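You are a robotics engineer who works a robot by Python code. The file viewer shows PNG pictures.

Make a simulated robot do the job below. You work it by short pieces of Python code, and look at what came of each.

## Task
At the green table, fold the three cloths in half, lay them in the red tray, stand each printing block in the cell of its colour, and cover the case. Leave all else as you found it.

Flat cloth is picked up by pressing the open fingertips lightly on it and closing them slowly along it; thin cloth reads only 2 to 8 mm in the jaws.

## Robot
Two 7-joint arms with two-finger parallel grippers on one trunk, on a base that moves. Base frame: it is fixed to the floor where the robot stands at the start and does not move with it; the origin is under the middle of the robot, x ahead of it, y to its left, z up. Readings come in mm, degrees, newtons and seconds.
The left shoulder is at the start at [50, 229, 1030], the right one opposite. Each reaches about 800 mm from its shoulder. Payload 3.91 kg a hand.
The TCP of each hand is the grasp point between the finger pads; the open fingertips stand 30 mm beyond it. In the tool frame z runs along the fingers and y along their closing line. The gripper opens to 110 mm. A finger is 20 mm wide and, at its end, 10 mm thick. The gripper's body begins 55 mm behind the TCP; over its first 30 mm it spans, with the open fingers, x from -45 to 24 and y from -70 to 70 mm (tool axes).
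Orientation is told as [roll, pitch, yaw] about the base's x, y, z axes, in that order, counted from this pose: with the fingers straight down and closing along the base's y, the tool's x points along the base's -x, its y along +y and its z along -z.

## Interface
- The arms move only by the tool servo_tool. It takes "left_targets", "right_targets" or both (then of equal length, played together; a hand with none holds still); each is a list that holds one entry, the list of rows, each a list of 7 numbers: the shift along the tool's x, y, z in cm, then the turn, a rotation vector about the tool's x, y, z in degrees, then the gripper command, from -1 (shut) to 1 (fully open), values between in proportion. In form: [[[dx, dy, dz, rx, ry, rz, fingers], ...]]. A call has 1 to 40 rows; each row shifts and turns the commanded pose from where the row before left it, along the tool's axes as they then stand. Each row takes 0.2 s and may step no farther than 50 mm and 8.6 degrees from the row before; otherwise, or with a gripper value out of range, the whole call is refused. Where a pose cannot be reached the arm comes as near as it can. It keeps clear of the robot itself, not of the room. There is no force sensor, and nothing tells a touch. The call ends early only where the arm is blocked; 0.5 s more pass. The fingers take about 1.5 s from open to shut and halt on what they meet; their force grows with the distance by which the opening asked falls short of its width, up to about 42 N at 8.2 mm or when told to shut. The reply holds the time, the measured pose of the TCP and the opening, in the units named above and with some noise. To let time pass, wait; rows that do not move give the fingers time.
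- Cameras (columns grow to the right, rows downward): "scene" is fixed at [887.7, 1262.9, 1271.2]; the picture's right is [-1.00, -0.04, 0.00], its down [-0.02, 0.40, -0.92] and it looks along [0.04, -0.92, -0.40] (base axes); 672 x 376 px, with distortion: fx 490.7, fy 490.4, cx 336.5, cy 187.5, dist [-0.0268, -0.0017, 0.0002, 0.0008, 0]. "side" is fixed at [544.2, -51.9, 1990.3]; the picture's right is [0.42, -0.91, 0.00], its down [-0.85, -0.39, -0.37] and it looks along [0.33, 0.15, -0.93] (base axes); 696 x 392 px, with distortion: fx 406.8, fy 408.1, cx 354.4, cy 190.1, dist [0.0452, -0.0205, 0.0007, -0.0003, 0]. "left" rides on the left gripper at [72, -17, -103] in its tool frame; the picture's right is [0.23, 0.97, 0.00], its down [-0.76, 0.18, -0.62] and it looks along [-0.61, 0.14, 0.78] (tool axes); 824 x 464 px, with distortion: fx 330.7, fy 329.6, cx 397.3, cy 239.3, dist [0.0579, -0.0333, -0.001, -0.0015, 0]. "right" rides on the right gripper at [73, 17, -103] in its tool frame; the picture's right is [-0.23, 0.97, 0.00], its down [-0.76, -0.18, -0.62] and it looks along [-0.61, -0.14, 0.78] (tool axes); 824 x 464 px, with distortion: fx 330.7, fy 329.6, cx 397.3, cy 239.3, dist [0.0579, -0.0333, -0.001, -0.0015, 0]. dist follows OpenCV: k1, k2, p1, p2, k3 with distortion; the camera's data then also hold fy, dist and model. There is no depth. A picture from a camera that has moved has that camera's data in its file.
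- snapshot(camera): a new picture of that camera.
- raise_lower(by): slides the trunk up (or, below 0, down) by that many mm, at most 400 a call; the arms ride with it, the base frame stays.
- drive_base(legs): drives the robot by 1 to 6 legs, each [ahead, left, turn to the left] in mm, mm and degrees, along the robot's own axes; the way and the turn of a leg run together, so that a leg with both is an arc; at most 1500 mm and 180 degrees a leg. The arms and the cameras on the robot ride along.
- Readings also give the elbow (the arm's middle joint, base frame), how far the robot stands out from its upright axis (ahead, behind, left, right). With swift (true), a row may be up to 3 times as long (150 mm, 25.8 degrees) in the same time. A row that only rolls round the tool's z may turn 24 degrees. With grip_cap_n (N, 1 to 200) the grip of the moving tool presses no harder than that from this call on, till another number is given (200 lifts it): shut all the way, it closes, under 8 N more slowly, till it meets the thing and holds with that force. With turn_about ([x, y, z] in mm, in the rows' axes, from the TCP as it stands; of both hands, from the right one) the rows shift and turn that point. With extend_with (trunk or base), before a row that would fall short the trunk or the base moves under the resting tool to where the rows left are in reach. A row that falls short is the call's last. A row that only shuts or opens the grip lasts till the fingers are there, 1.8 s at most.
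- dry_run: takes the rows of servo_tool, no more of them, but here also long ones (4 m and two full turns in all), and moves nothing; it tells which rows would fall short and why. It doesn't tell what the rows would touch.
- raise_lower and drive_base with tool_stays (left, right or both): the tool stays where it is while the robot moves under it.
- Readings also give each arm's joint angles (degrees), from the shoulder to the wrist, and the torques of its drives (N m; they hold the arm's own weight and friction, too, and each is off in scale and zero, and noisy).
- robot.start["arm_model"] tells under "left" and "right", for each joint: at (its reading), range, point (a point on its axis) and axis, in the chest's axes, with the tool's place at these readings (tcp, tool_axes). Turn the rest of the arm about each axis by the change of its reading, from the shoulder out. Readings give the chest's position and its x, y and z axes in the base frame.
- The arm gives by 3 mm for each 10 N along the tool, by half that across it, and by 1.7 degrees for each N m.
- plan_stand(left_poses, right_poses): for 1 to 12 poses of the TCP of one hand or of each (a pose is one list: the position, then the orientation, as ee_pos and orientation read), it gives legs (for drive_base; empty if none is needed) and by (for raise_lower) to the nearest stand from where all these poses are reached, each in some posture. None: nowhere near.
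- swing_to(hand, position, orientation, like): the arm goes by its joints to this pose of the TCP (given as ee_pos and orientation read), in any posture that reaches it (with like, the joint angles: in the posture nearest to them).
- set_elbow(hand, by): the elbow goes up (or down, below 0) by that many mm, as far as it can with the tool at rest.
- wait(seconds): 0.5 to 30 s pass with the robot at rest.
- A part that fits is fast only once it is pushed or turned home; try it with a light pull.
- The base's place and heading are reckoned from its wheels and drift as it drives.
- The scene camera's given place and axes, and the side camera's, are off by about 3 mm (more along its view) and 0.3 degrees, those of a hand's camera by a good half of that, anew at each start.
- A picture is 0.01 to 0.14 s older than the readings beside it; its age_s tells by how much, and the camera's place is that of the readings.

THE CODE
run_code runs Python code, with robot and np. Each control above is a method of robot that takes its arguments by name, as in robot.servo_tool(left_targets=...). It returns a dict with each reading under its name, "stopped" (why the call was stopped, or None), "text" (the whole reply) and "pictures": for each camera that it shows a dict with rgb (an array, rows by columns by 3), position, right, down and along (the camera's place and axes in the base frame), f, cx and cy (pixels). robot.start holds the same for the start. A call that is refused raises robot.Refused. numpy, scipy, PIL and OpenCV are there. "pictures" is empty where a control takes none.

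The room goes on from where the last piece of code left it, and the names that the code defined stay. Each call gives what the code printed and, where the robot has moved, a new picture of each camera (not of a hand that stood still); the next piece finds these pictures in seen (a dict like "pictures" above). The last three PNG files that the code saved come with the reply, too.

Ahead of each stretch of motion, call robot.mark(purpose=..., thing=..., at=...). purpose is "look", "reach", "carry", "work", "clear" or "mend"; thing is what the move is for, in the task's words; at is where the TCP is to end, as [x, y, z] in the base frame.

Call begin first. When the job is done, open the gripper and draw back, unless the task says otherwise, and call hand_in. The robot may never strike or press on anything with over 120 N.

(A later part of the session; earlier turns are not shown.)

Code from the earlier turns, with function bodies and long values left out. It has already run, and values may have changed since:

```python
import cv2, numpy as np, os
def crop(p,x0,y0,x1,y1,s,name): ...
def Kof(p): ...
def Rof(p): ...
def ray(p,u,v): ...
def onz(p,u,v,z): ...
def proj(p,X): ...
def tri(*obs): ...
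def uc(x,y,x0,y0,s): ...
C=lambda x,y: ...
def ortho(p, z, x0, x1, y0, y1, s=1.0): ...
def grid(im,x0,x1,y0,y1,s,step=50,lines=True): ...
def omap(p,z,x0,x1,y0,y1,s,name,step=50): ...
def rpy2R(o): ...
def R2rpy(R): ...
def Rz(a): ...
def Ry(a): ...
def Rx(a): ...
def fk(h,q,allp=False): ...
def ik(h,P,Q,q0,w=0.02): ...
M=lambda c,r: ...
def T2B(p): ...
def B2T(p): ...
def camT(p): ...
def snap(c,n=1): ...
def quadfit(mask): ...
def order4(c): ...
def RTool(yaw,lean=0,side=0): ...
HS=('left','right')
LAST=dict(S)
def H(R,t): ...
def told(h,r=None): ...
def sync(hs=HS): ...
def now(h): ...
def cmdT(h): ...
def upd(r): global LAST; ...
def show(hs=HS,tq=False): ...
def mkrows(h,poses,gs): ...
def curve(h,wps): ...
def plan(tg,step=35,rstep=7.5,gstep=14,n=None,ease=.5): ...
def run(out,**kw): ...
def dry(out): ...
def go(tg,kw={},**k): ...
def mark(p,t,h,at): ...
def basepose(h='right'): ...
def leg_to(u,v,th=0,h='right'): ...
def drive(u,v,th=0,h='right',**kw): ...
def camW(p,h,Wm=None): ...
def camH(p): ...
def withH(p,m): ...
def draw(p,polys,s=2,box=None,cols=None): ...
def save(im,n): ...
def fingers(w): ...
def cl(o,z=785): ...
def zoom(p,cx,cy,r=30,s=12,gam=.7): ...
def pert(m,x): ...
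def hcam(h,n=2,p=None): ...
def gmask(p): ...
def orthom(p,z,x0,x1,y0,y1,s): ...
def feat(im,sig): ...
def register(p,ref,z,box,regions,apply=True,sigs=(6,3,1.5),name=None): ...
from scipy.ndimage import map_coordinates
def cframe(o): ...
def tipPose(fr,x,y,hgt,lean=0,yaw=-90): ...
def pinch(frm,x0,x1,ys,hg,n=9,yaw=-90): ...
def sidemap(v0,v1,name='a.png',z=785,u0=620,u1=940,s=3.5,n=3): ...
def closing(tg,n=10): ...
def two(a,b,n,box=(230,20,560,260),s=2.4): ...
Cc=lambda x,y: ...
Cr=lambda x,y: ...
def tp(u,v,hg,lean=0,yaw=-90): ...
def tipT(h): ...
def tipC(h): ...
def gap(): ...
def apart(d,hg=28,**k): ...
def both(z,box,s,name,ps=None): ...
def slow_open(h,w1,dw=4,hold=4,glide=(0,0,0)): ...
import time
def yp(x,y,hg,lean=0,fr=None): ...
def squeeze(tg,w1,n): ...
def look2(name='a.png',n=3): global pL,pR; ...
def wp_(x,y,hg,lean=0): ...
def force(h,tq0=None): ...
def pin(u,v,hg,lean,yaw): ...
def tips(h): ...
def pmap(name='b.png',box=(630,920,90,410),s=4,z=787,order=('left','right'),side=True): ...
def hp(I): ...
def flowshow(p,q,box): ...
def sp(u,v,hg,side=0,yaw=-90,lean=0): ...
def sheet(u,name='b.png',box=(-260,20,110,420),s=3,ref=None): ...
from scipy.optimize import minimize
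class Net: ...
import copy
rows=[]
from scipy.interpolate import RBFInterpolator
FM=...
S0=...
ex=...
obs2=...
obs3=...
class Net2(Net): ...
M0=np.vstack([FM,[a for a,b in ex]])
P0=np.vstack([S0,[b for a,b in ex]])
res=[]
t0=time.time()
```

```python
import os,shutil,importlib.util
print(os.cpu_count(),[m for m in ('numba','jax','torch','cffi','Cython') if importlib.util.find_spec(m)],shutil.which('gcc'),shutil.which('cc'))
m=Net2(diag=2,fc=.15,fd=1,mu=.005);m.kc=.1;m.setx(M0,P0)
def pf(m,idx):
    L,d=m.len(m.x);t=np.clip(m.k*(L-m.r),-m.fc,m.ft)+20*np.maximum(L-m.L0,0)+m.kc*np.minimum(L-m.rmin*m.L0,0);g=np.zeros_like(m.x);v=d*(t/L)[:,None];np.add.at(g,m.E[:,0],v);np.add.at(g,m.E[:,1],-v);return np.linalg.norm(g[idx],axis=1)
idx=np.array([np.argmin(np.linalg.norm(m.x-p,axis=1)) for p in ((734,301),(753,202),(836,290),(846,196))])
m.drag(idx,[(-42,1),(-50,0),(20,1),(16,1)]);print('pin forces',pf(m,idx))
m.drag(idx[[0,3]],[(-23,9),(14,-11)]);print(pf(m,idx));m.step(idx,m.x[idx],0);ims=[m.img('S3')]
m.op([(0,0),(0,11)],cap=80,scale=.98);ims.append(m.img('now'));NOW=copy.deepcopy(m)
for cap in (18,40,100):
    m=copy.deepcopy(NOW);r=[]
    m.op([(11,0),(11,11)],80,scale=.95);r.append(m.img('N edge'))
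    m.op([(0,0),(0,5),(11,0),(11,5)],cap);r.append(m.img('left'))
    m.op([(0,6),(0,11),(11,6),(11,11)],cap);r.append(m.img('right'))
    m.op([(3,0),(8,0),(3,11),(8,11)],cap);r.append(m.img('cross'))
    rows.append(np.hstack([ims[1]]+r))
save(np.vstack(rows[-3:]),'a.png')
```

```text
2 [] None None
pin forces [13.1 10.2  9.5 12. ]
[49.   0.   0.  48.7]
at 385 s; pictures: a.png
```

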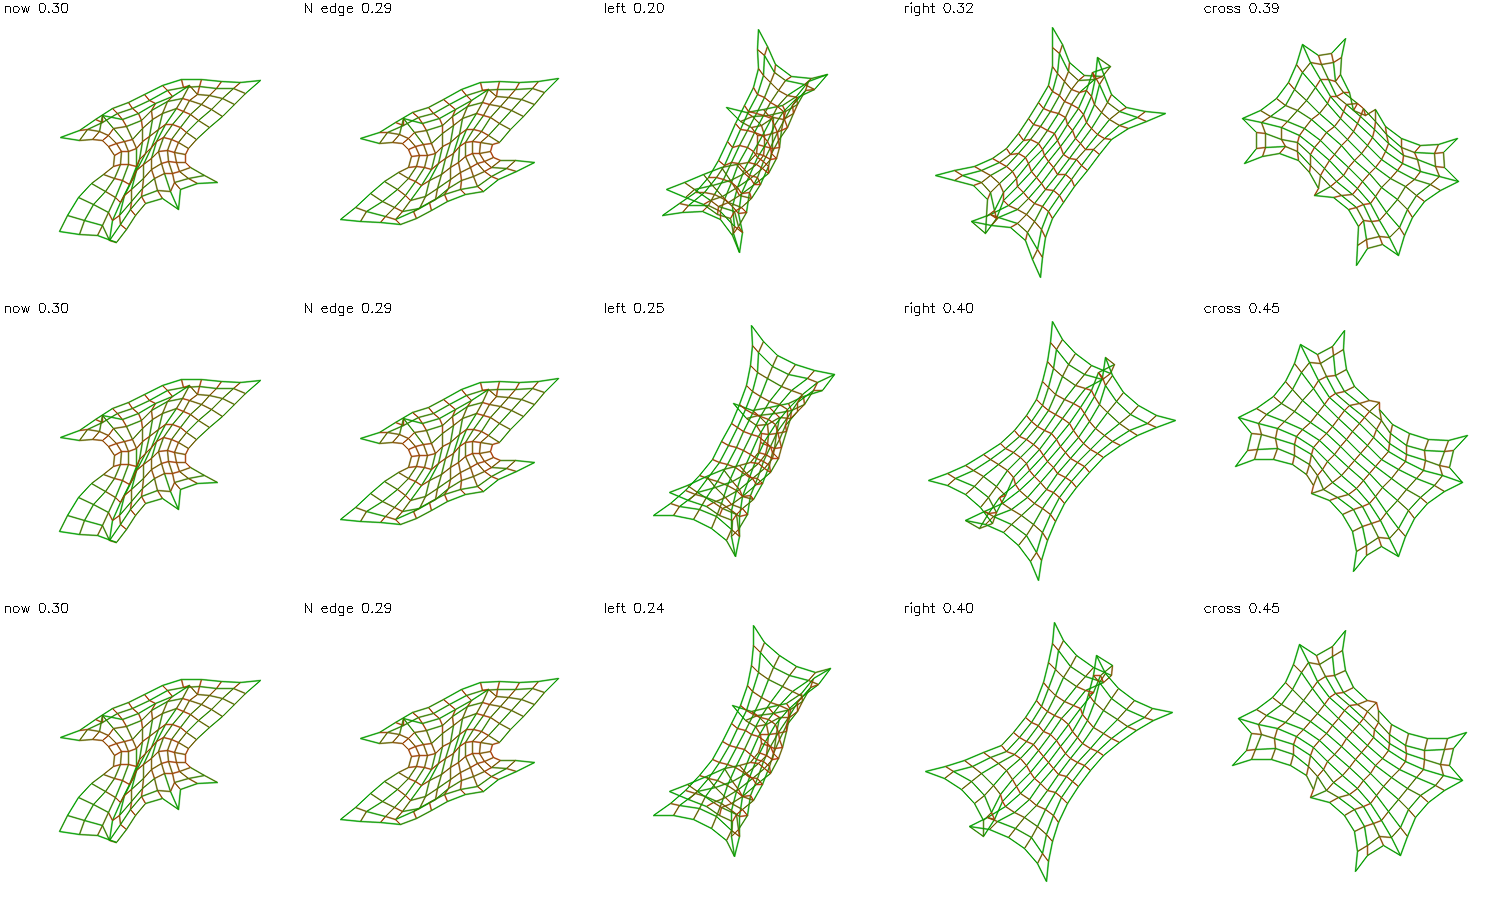

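```python
def op2(s,ij,cap=30,scale=1.1,steps=14,it=150,fixpairs=False):
    idx=np.array([s.I(*a) for a in ij]);p0=s.x[idx].copy();X=s.X[idx]*[1,-1]
    A=X-X.mean(0);B=p0-p0.mean(0);th=np.arctan2((A[:,0]*B[:,1]-A[:,1]*B[:,0]).sum(),(A*B).sum());tg=scale*A@np.array([[np.cos(th),np.sin(th)],[-np.sin(th),np.cos(th)]])+p0.mean(0)
    if fixpairs:
        for a in range(0,len(idx)-1,2):
            c=tg[a:a+2].mean(0);d=tg[a+1]-tg[a];d*=np.linalg.norm(p0[a+1]-p0[a])/np.linalg.norm(d)/2;tg[a],tg[a+1]=c-d,c+d
    for t in np.arange(1,steps+1)/steps: s.step(idx,p0+(tg-p0)*t,cap,it)
    s.step(idx,tg,0,it)
m=Net2(diag=2,fc=.15,fd=1,mu=.005);m.kc=.1;m.setx(M0,P0)
m.drag(idx,[(-42,1),(-50,0),(20,1),(16,1)]);m.drag(idx[[0,3]],[(-23,9),(14,-11)]);m.step(idx,m.x[idx],0)
op2(m,[(0,0),(0,11)],80,.98);NOW=copy.deepcopy(m);rows=[];t0=time.time()
for cap in (18,40,80):
    m=copy.deepcopy(NOW);r=[]
    op2(m,[(11,0),(11,11)],80,1.);r.append(m.img('N edge'))
    op2(m,[(0,0),(0,5),(11,0),(11,5)],cap,1.2,fixpairs=True);r.append(m.img('left'))
    op2(m,[(0,6),(0,11),(11,6),(11,11)],cap,1.2,fixpairs=True);r.append(m.img('right'))
    op2(m,[(0,0),(5,0),(0,11),(5,11)],cap,1.2,fixpairs=True);r.append(m.img('top'))
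    op2(m,[(6,0),(11,0),(6,11),(11,11)],cap,1.2,fixpairs=True);r.append(m.img('bottom'))
    rows.append(np.hstack(r))
save(np.vstack(rows),'a.png');print(time.time()-t0)
```

```text
4.217777967453003
at 385 s; pictures: a.png
```

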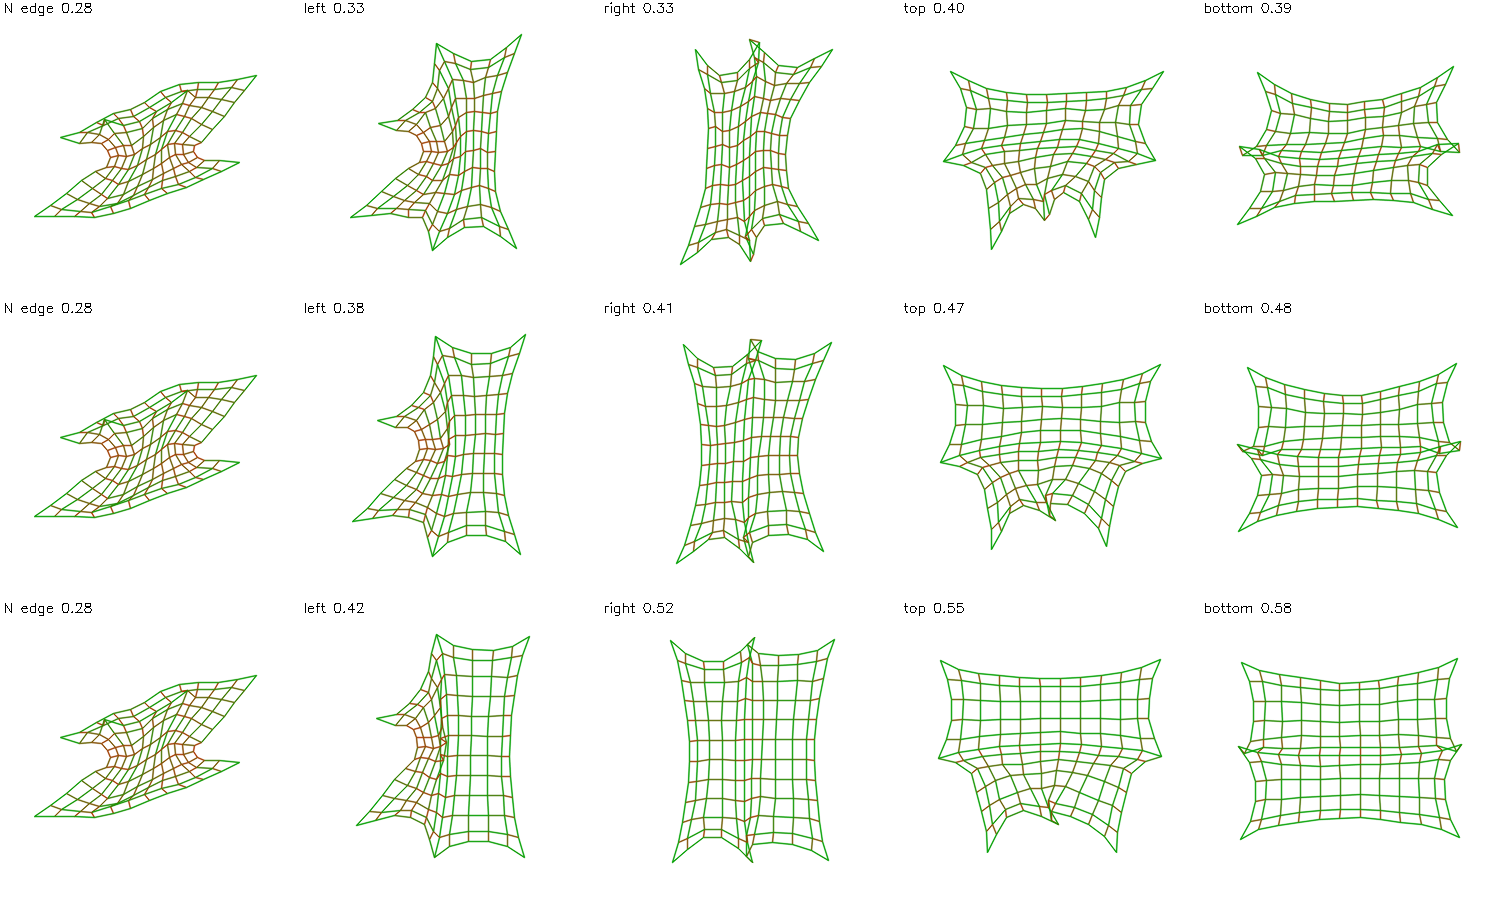

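```python
class Half(Net2):
    def __init__(s,n=12,m=6,fc=.15,lam=(.45,.7),mu=.005):
        s.n=n;s.m=m;h=250/(n-1);g=np.stack(np.meshgrid(np.arange(n),np.arange(m),indexing='ij'),-1).reshape(-1,2);s.X=g*h;s.I=I=lambda i,j:i*m+j;E=[]
        for i in range(n):
            for j in range(m):
                if i<n-1:E.append((I(i,j),I(i+1,j)))
                if j<m-1:E.append((I(i,j),I(i,j+1)))
                if i<n-1 and j<m-1:E+=[(I(i,j),I(i+1,j+1)),(I(i+1,j),I(i,j+1))]
        s.E=np.array(E);s.L0=np.linalg.norm(s.X[s.E[:,0]]-s.X[s.E[:,1]],axis=1);s.ft=1.;s.fc=fc;s.mu=mu;s.k=1.;s.kc=.1
        s.x=(s.X-s.X.mean(0))*lam*[1,-1]+np.random.RandomState(0).randn(n*m,2)*.2;s.r=s.len(s.x)[0]
    def area(s):
        im=np.zeros((500,500),np.uint8);x=(s.x-s.x.mean(0)+250).reshape(s.n,s.m,2)
        for i in range(s.n-1):
            for j in range(s.m-1):
                for t in ((x[i,j],x[i+1,j],x[i,j+1]),(x[i+1,j+1],x[i+1,j],x[i,j+1])): cv2.fillConvexPoly(im,np.int32(np.array(t)*16),1,shift=4)
        return im.sum()/62500
def clone(m):
    c=copy.copy(m);c.x=m.x.copy();c.r=m.r.copy();return c
def greedy(m,cands,cap,nops):
    ims=[m.img('start')]
    for k in range(nops):
        best=None
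        for c in cands:
            q=clone(m);op2(q,c,cap,1.12,steps=7,it=70);a=q.area()
            if best is None or a>best[0]: best=(a,c,q)
        m=best[2];print(k,round(best[0],3),best[1]);ims.append(m.img(str(k)))
    return np.hstack(ims)
t0=time.time()
cH=[[(a,0),(a,5),(b,0),(b,5)] for a,b in ((0,11),(0,5),(6,11),(3,8),(2,7),(4,9),(0,8),(3,11),(1,10),(2,9),(4,7),(0,3),(8,11))]
out=[greedy(Half(),cH,cap,4) for cap in (20,35)]
cF=[]
for a,b in ((0,5),(6,11),(3,8),(1,6),(5,10)):
    for c,d in ((0,11),(0,5),(6,11),(3,8),(0,7),(4,11),(2,9)):
        cF+=[[(c,a),(c,b),(d,a),(d,b)]]+([[(a,c),(b,c),(a,d),(b,d)]] if d-c>5 else [])
m=clone(NOW);op2(m,[(11,0),(11,11)],80,1.);out.append(greedy(m,cF,45,8))
w=1500;out=[o[:,:w] for o in out[:2]]+[out[2][:,:w],np.pad(out[2][:,w:],((0,0),(0,300),(0,0)))];save(np.vstack(out),'a.png');print(time.time()-t0)
```

```text
0 0.188 [(6, 0), (6, 5), (11, 0), (11, 5)]
1 0.223 [(0, 0), (0, 5), (11, 0), (11, 5)]
2 0.275 [(0, 0), (0, 5), (5, 0), (5, 5)]
3 0.291 [(8, 0), (8, 5), (11, 0), (11, 5)]
0 0.241 [(0, 0), (0, 5), (11, 0), (11, 5)]
1 0.291 [(2, 0), (2, 5), (9, 0), (9, 5)]
2 0.313 [(0, 0), (0, 5), (5, 0), (5, 5)]
3 0.332 [(6, 0), (6, 5), (11, 0), (11, 5)]
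0 0.469 [(0, 0), (0, 5), (11, 0), (11, 5)]
1 0.576 [(0, 6), (0, 11), (11, 6), (11, 11)]
2 0.641 [(1, 0), (6, 0), (1, 11), (6, 11)]
3 0.659 [(6, 0), (11, 0), (6, 7), (11, 7)]
4 0.68 [(6, 6), (6, 11), (11, 6), (11, 11)]
5 0.693 [(0, 0), (5, 0), (0, 7), (5, 7)]
6 0.71 [(0, 6), (0, 11), (7, 6), (7, 11)]
7 0.716 [(6, 3), (6, 8), (11, 3), (11, 8)]
33.95109820365906
at 385 s; pictures: a.png
```

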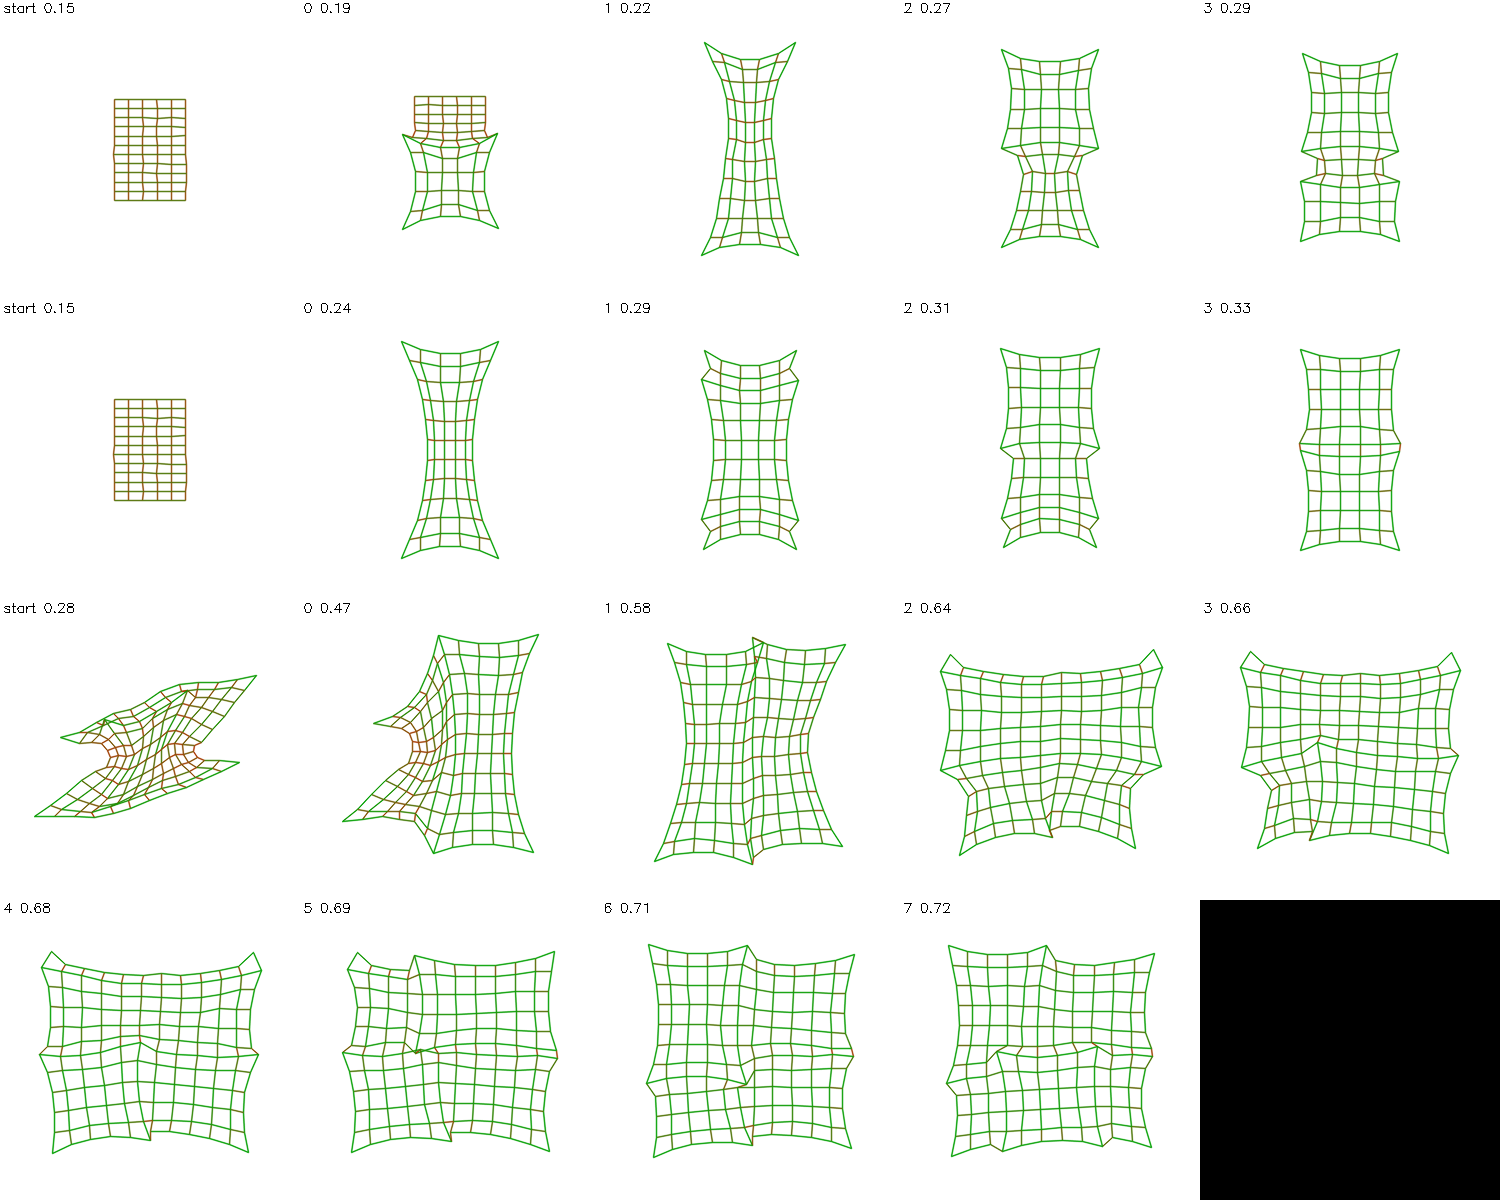

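```python
a1,b1=hcam('left',8),hcam('right',8);lW,rW=camW(a1,'left'),camW(b1,'right')
for nm,a,b in (('hem flower 2',(700,511),(484,224)),('hem flower 1',(822,521),(322,257)),('body flower',(688,471),(533,258)),('N flower L',(646,395),(635,361)),('N flower R',(479,310),(800,404)),('NR',(655,326),(668,454)),('NL',(783,397),(498,390)),('FL',(895,540),(221,279)),('FR',(326,420),(989,151)),('lobe',(431,290),(845,394))):
    print(nm,tri((lW,*uc(*a,20,0,2)),(rW,*uc(*b,20,0,2))))
crop(a1,170,120,480,290,5,'a.png');crop(b1,120,45,530,240,4,'b.png');crop(snap('scene',10),332,155,395,200,20,'c.png')
```

```text
hem flower 2 (array([872.8, 295. , 792.3]), [0.6, 0.6])
hem flower 1 (array([870.2, 350.7, 788.4]), [1.1, 1.1])
body flower (array([857.2, 287.1, 785.3]), [1.2, 1.2])
N flower L (array([816.5, 265. , 791.1]), [0.9, 0.9])
N flower R (array([790.5, 208.5, 797.4]), [0.9, 0.9])
NR (array([779.6, 263.7, 801.2]), [0.7, 0.7])
NL (array([810.1, 318.7, 785.7]), [3.4, 3.4])
FL (array([870.2, 384.5, 791.8]), [0.2, 0.2])
FR (array([863.9, 142.4, 785.8]), [0.2, 0.2])
lobe (array([789.3, 191.9, 793.6]), [0.3, 0.3])
at 385 s; pictures: a.png, b.png, c.png
```

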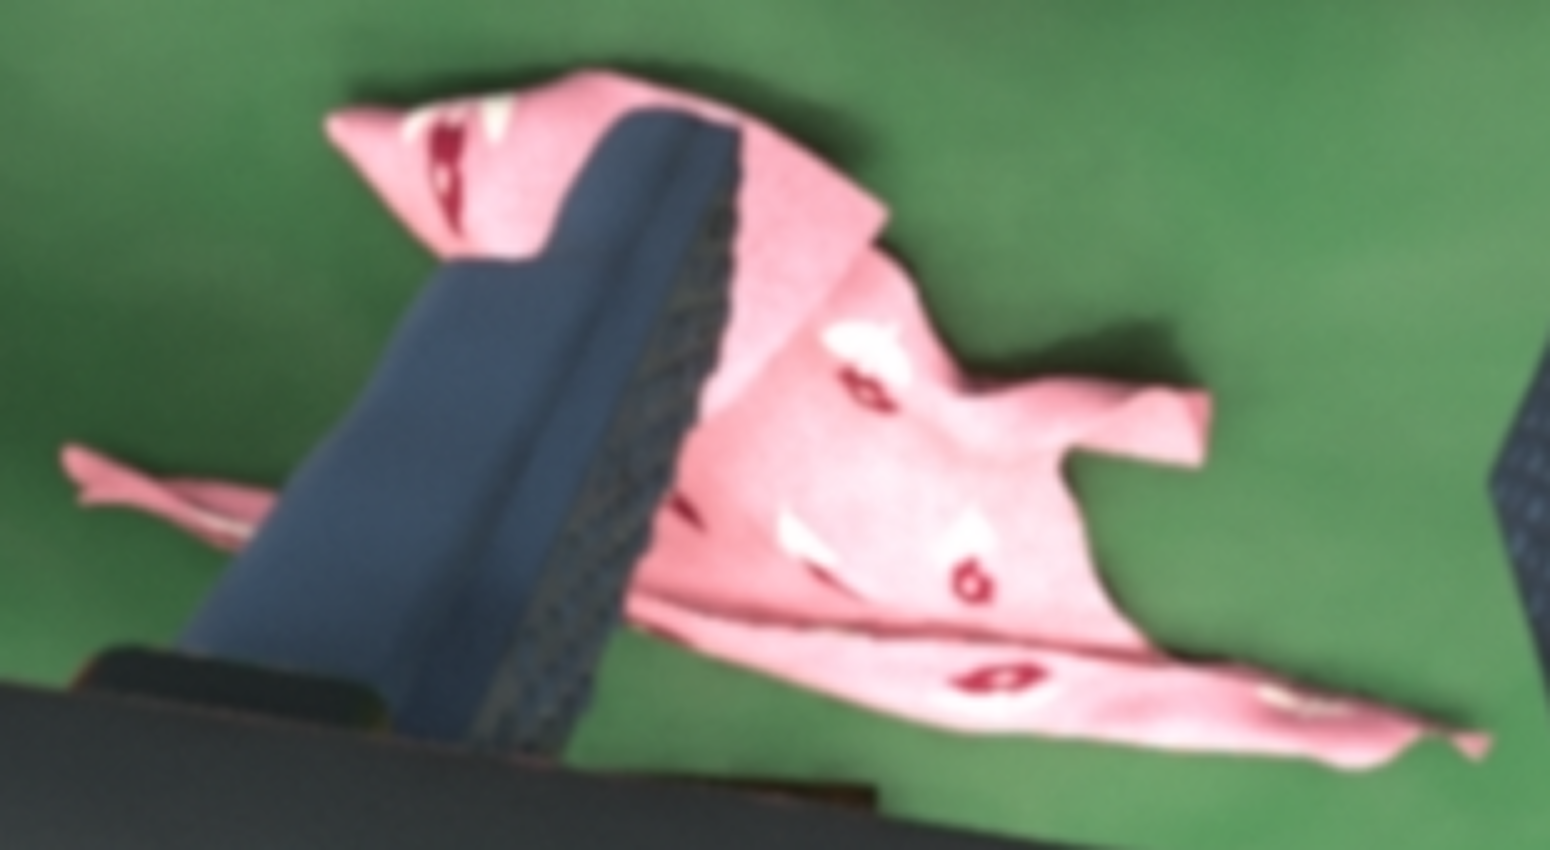

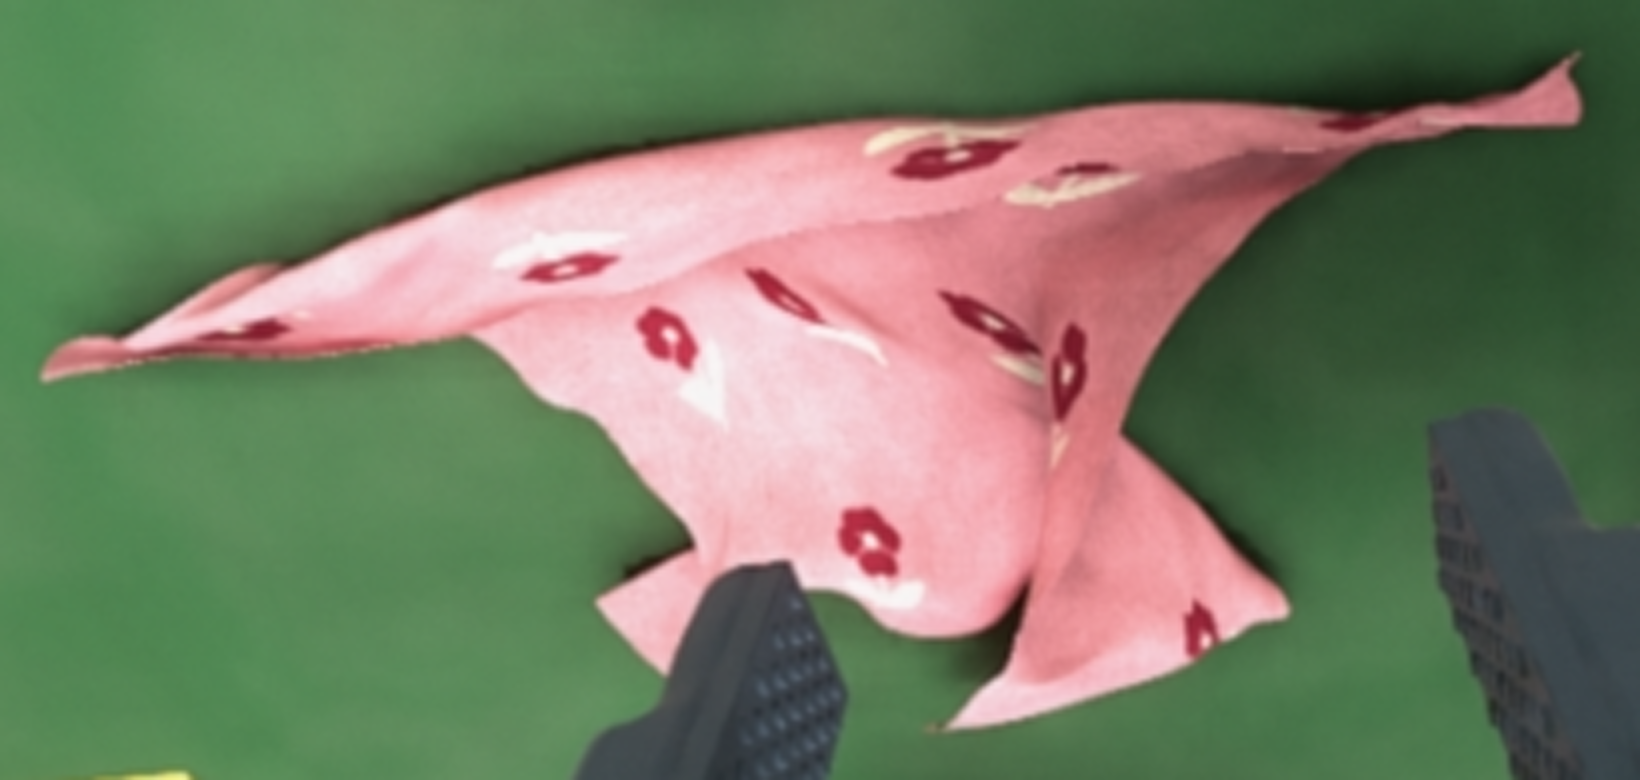

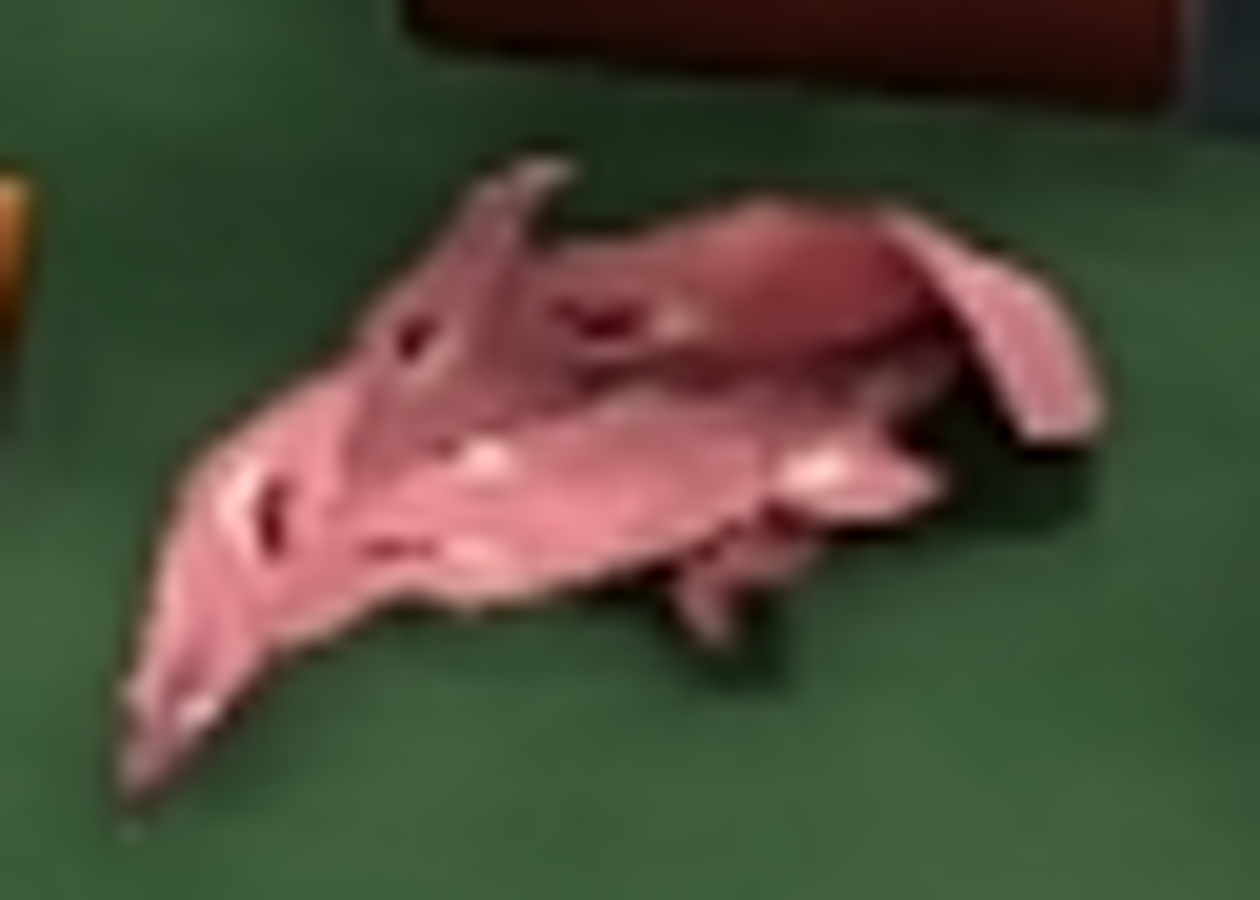

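```python
def fp(u,v,hg,lean,yaw):
    """pose for the fingertips' centre at (u,v); lean about the closing line (yaw about 0 or -180); hg counts from the lowest edge"""
    a=yaw if abs(yaw)<90 else yaw+180;base=0 if abs(yaw)<90 else -180
    R=Rz(a)@RTool(base,lean);p=np.array([u,v,785+hg+10*abs(np.sin(np.radians(lean)))]);return p-30*R[:,2],R
mark('mend','pink cloth','left',sp(781,252,10,0,-90,20)[0])
pl=plan({'right':[(*fp(874,208,45,-5,-184),104),(*fp(874,208,18,-5,-185),104)],'left':[(*sp(735,275,80,0,-50,14),45),(*sp(768,253,42,0,-90,20),32)]},step=25)
r=dry(pl)
if 'every row' in r['text']:
    run(pl);show();TQ0={h:np.array(LAST[h+'_joint torques']) for h in HS};look2();pmap(box=(740,920,120,400),s=5,z=788)
```

```text
14 rows: every row is in reach
left T [757.7 254.1 855.3] rpy [ 20.   0. -90.] lag [-0.1  1.1  0.1] w 32.2 q [ 87.8  17.8 -98.6 107.8  64.9 -82.7   4. ] elb [ 679.  551. 1078.] 
right T [876.4 208.9 834. ] rpy [ -0.1  -4.7 175.3] lag [-0.2  1.1  0.3] w 104.0 q [ 81.    9.3 -87.6  59.3 -94.3  89.   54.7] elb [ 685.  -10. 1045.] 
t 388.6 chest [ 329.1  250.5 1093.1]
at 389 s; pictures: scene, right, left, side, a.png, b.png
```

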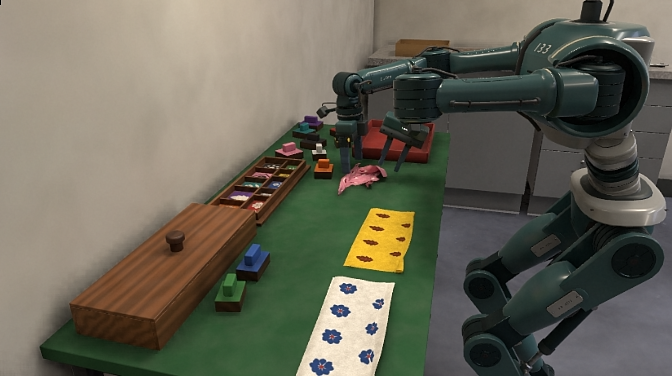

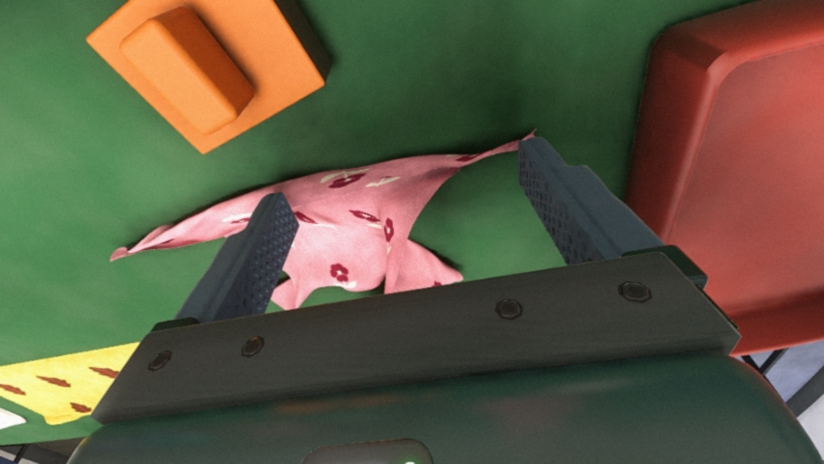

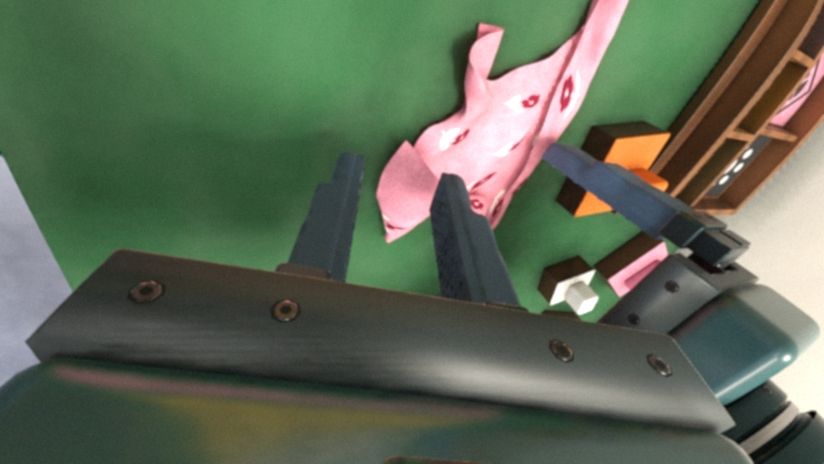

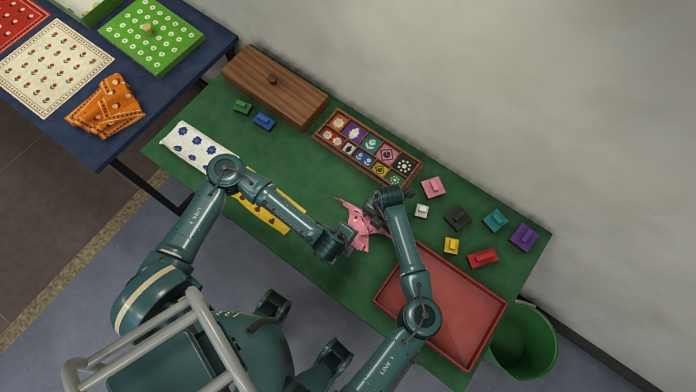

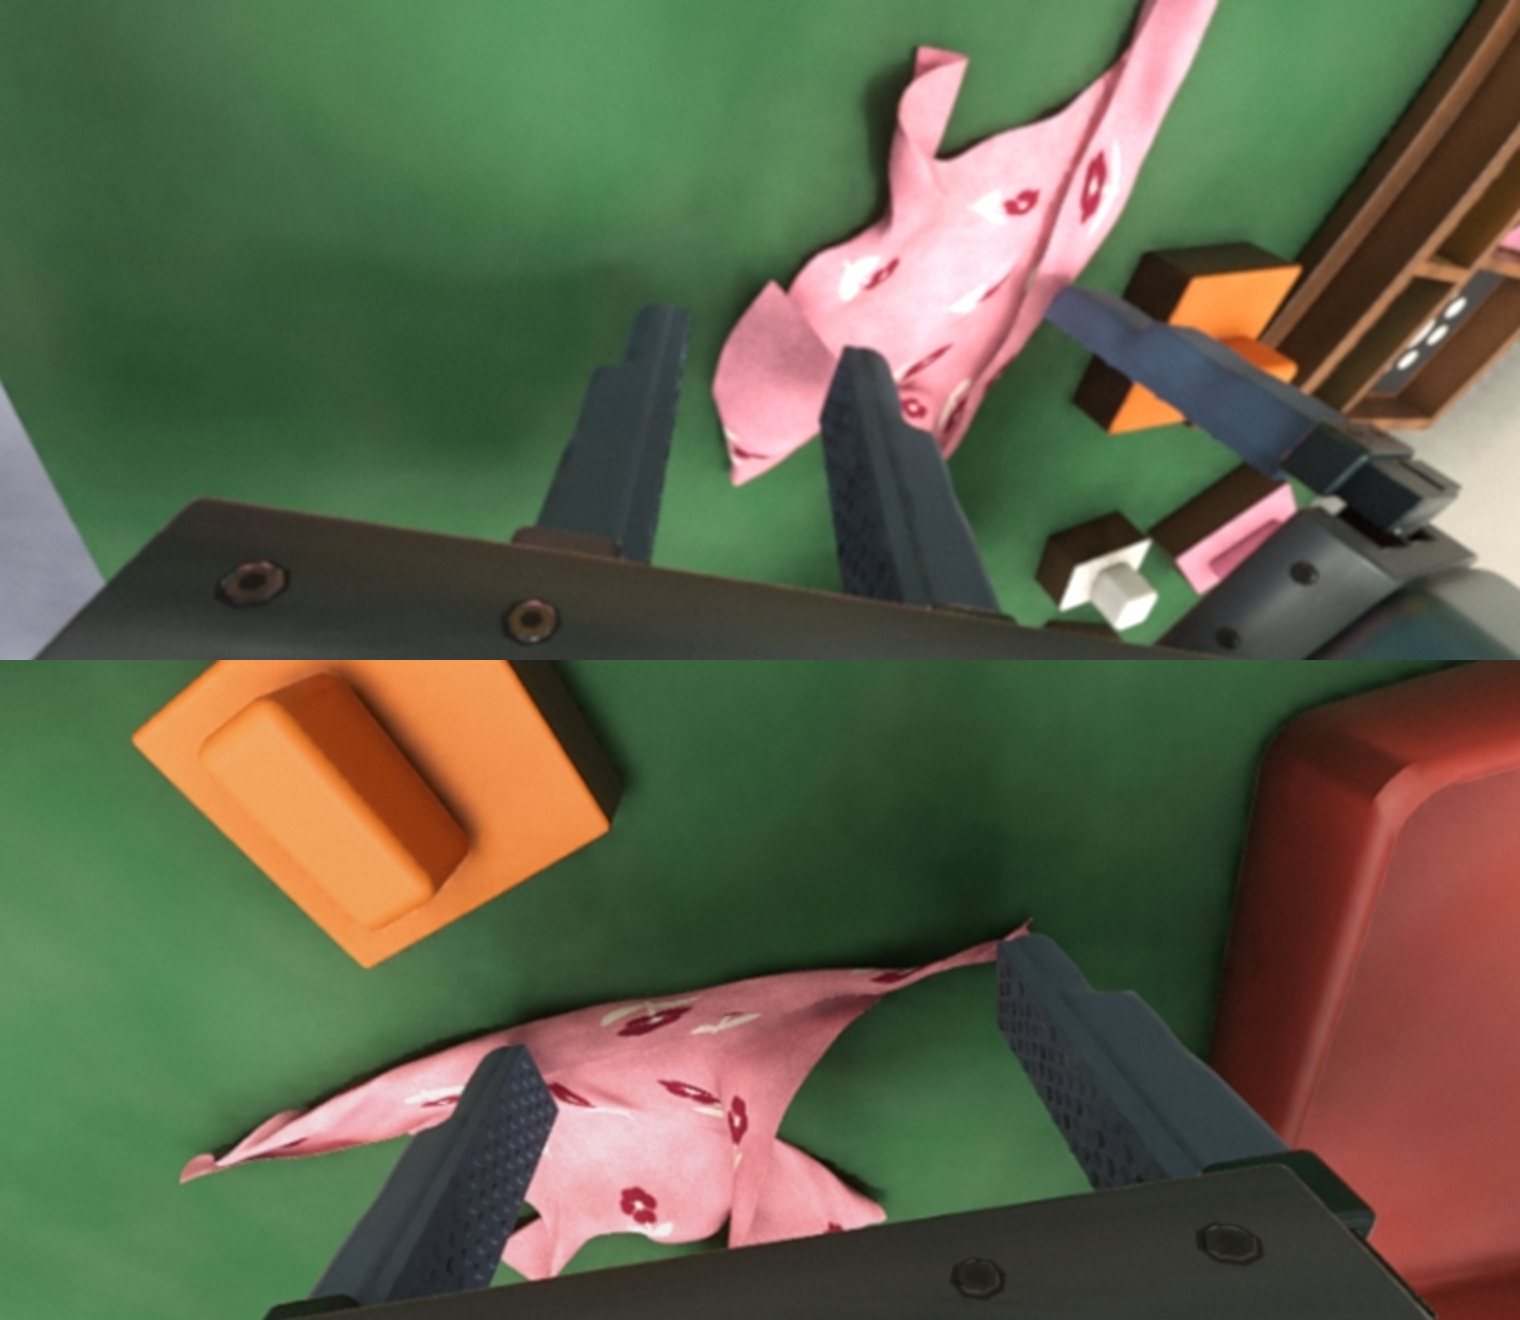

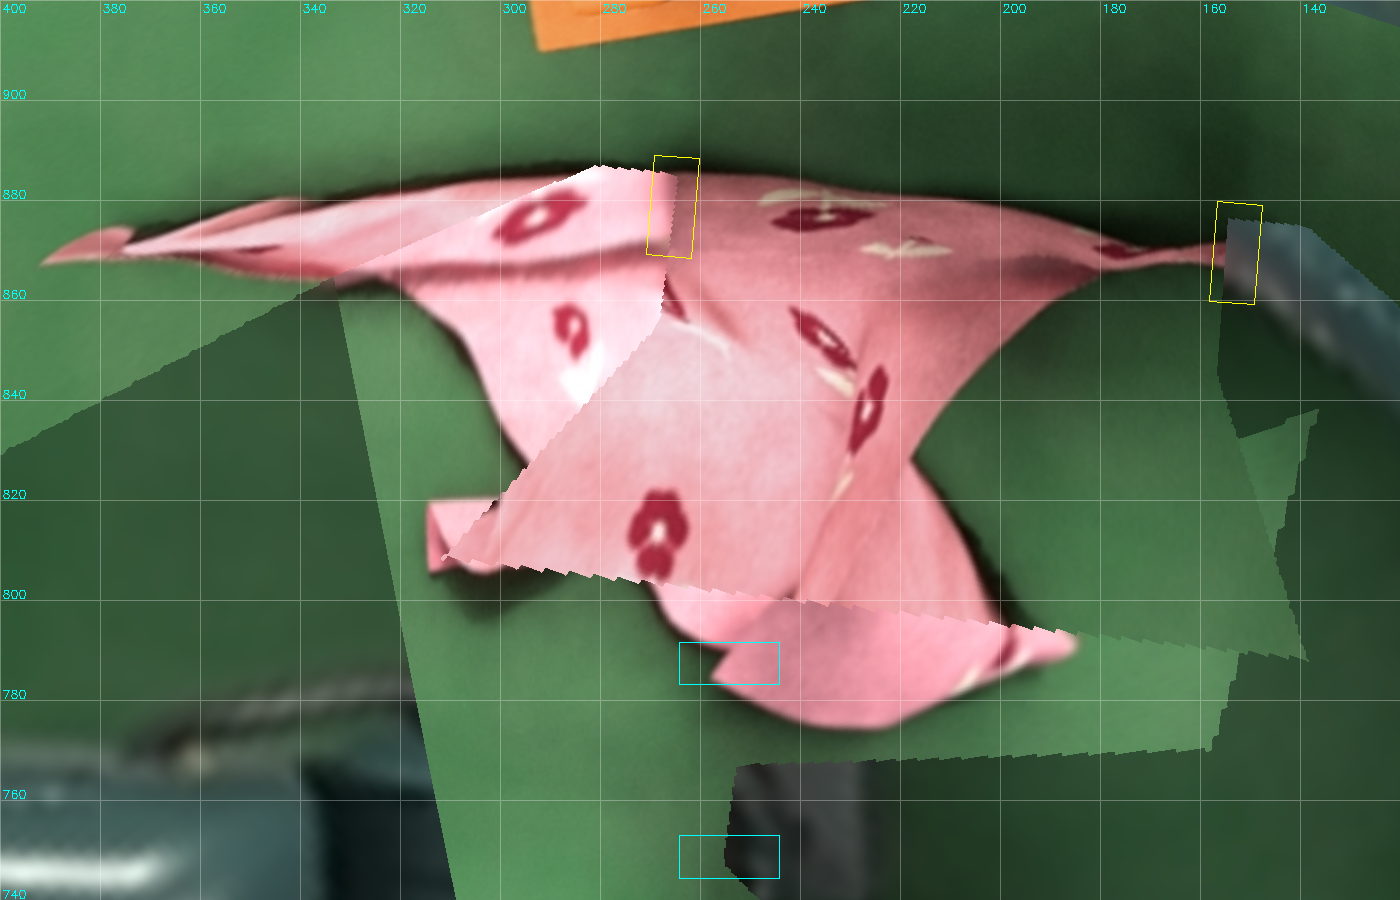

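```python
import inspect, time
look2('a.png');pmap('b.png');show()
ps=snap('side',3);pc=snap('scene',3)
save(np.vstack([cv2.resize(ps['rgb'],(1392,784),interpolation=cv2.INTER_CUBIC),cv2.resize(pc['rgb'],(1392,779),interpolation=cv2.INTER_CUBIC)]),'c.png')
```

```text
left T [757.7 254.1 855.3] rpy [ 20.   0. -90.] lag [-0.1  1.1  0.1] w 32.2 q [ 87.8  17.8 -98.6 107.8  64.9 -82.7   4. ] elb [ 679.  551. 1078.] 
right T [876.4 208.9 834. ] rpy [ -0.1  -4.7 175.3] lag [-0.2  1.1  0.3] w 104.0 q [ 81.    9.3 -87.6  59.3 -94.3  89.   54.7] elb [ 685.  -10. 1045.] 
t 388.6 chest [ 329.1  250.5 1093.1]
at 389 s; pictures: a.png, b.png, c.png
```

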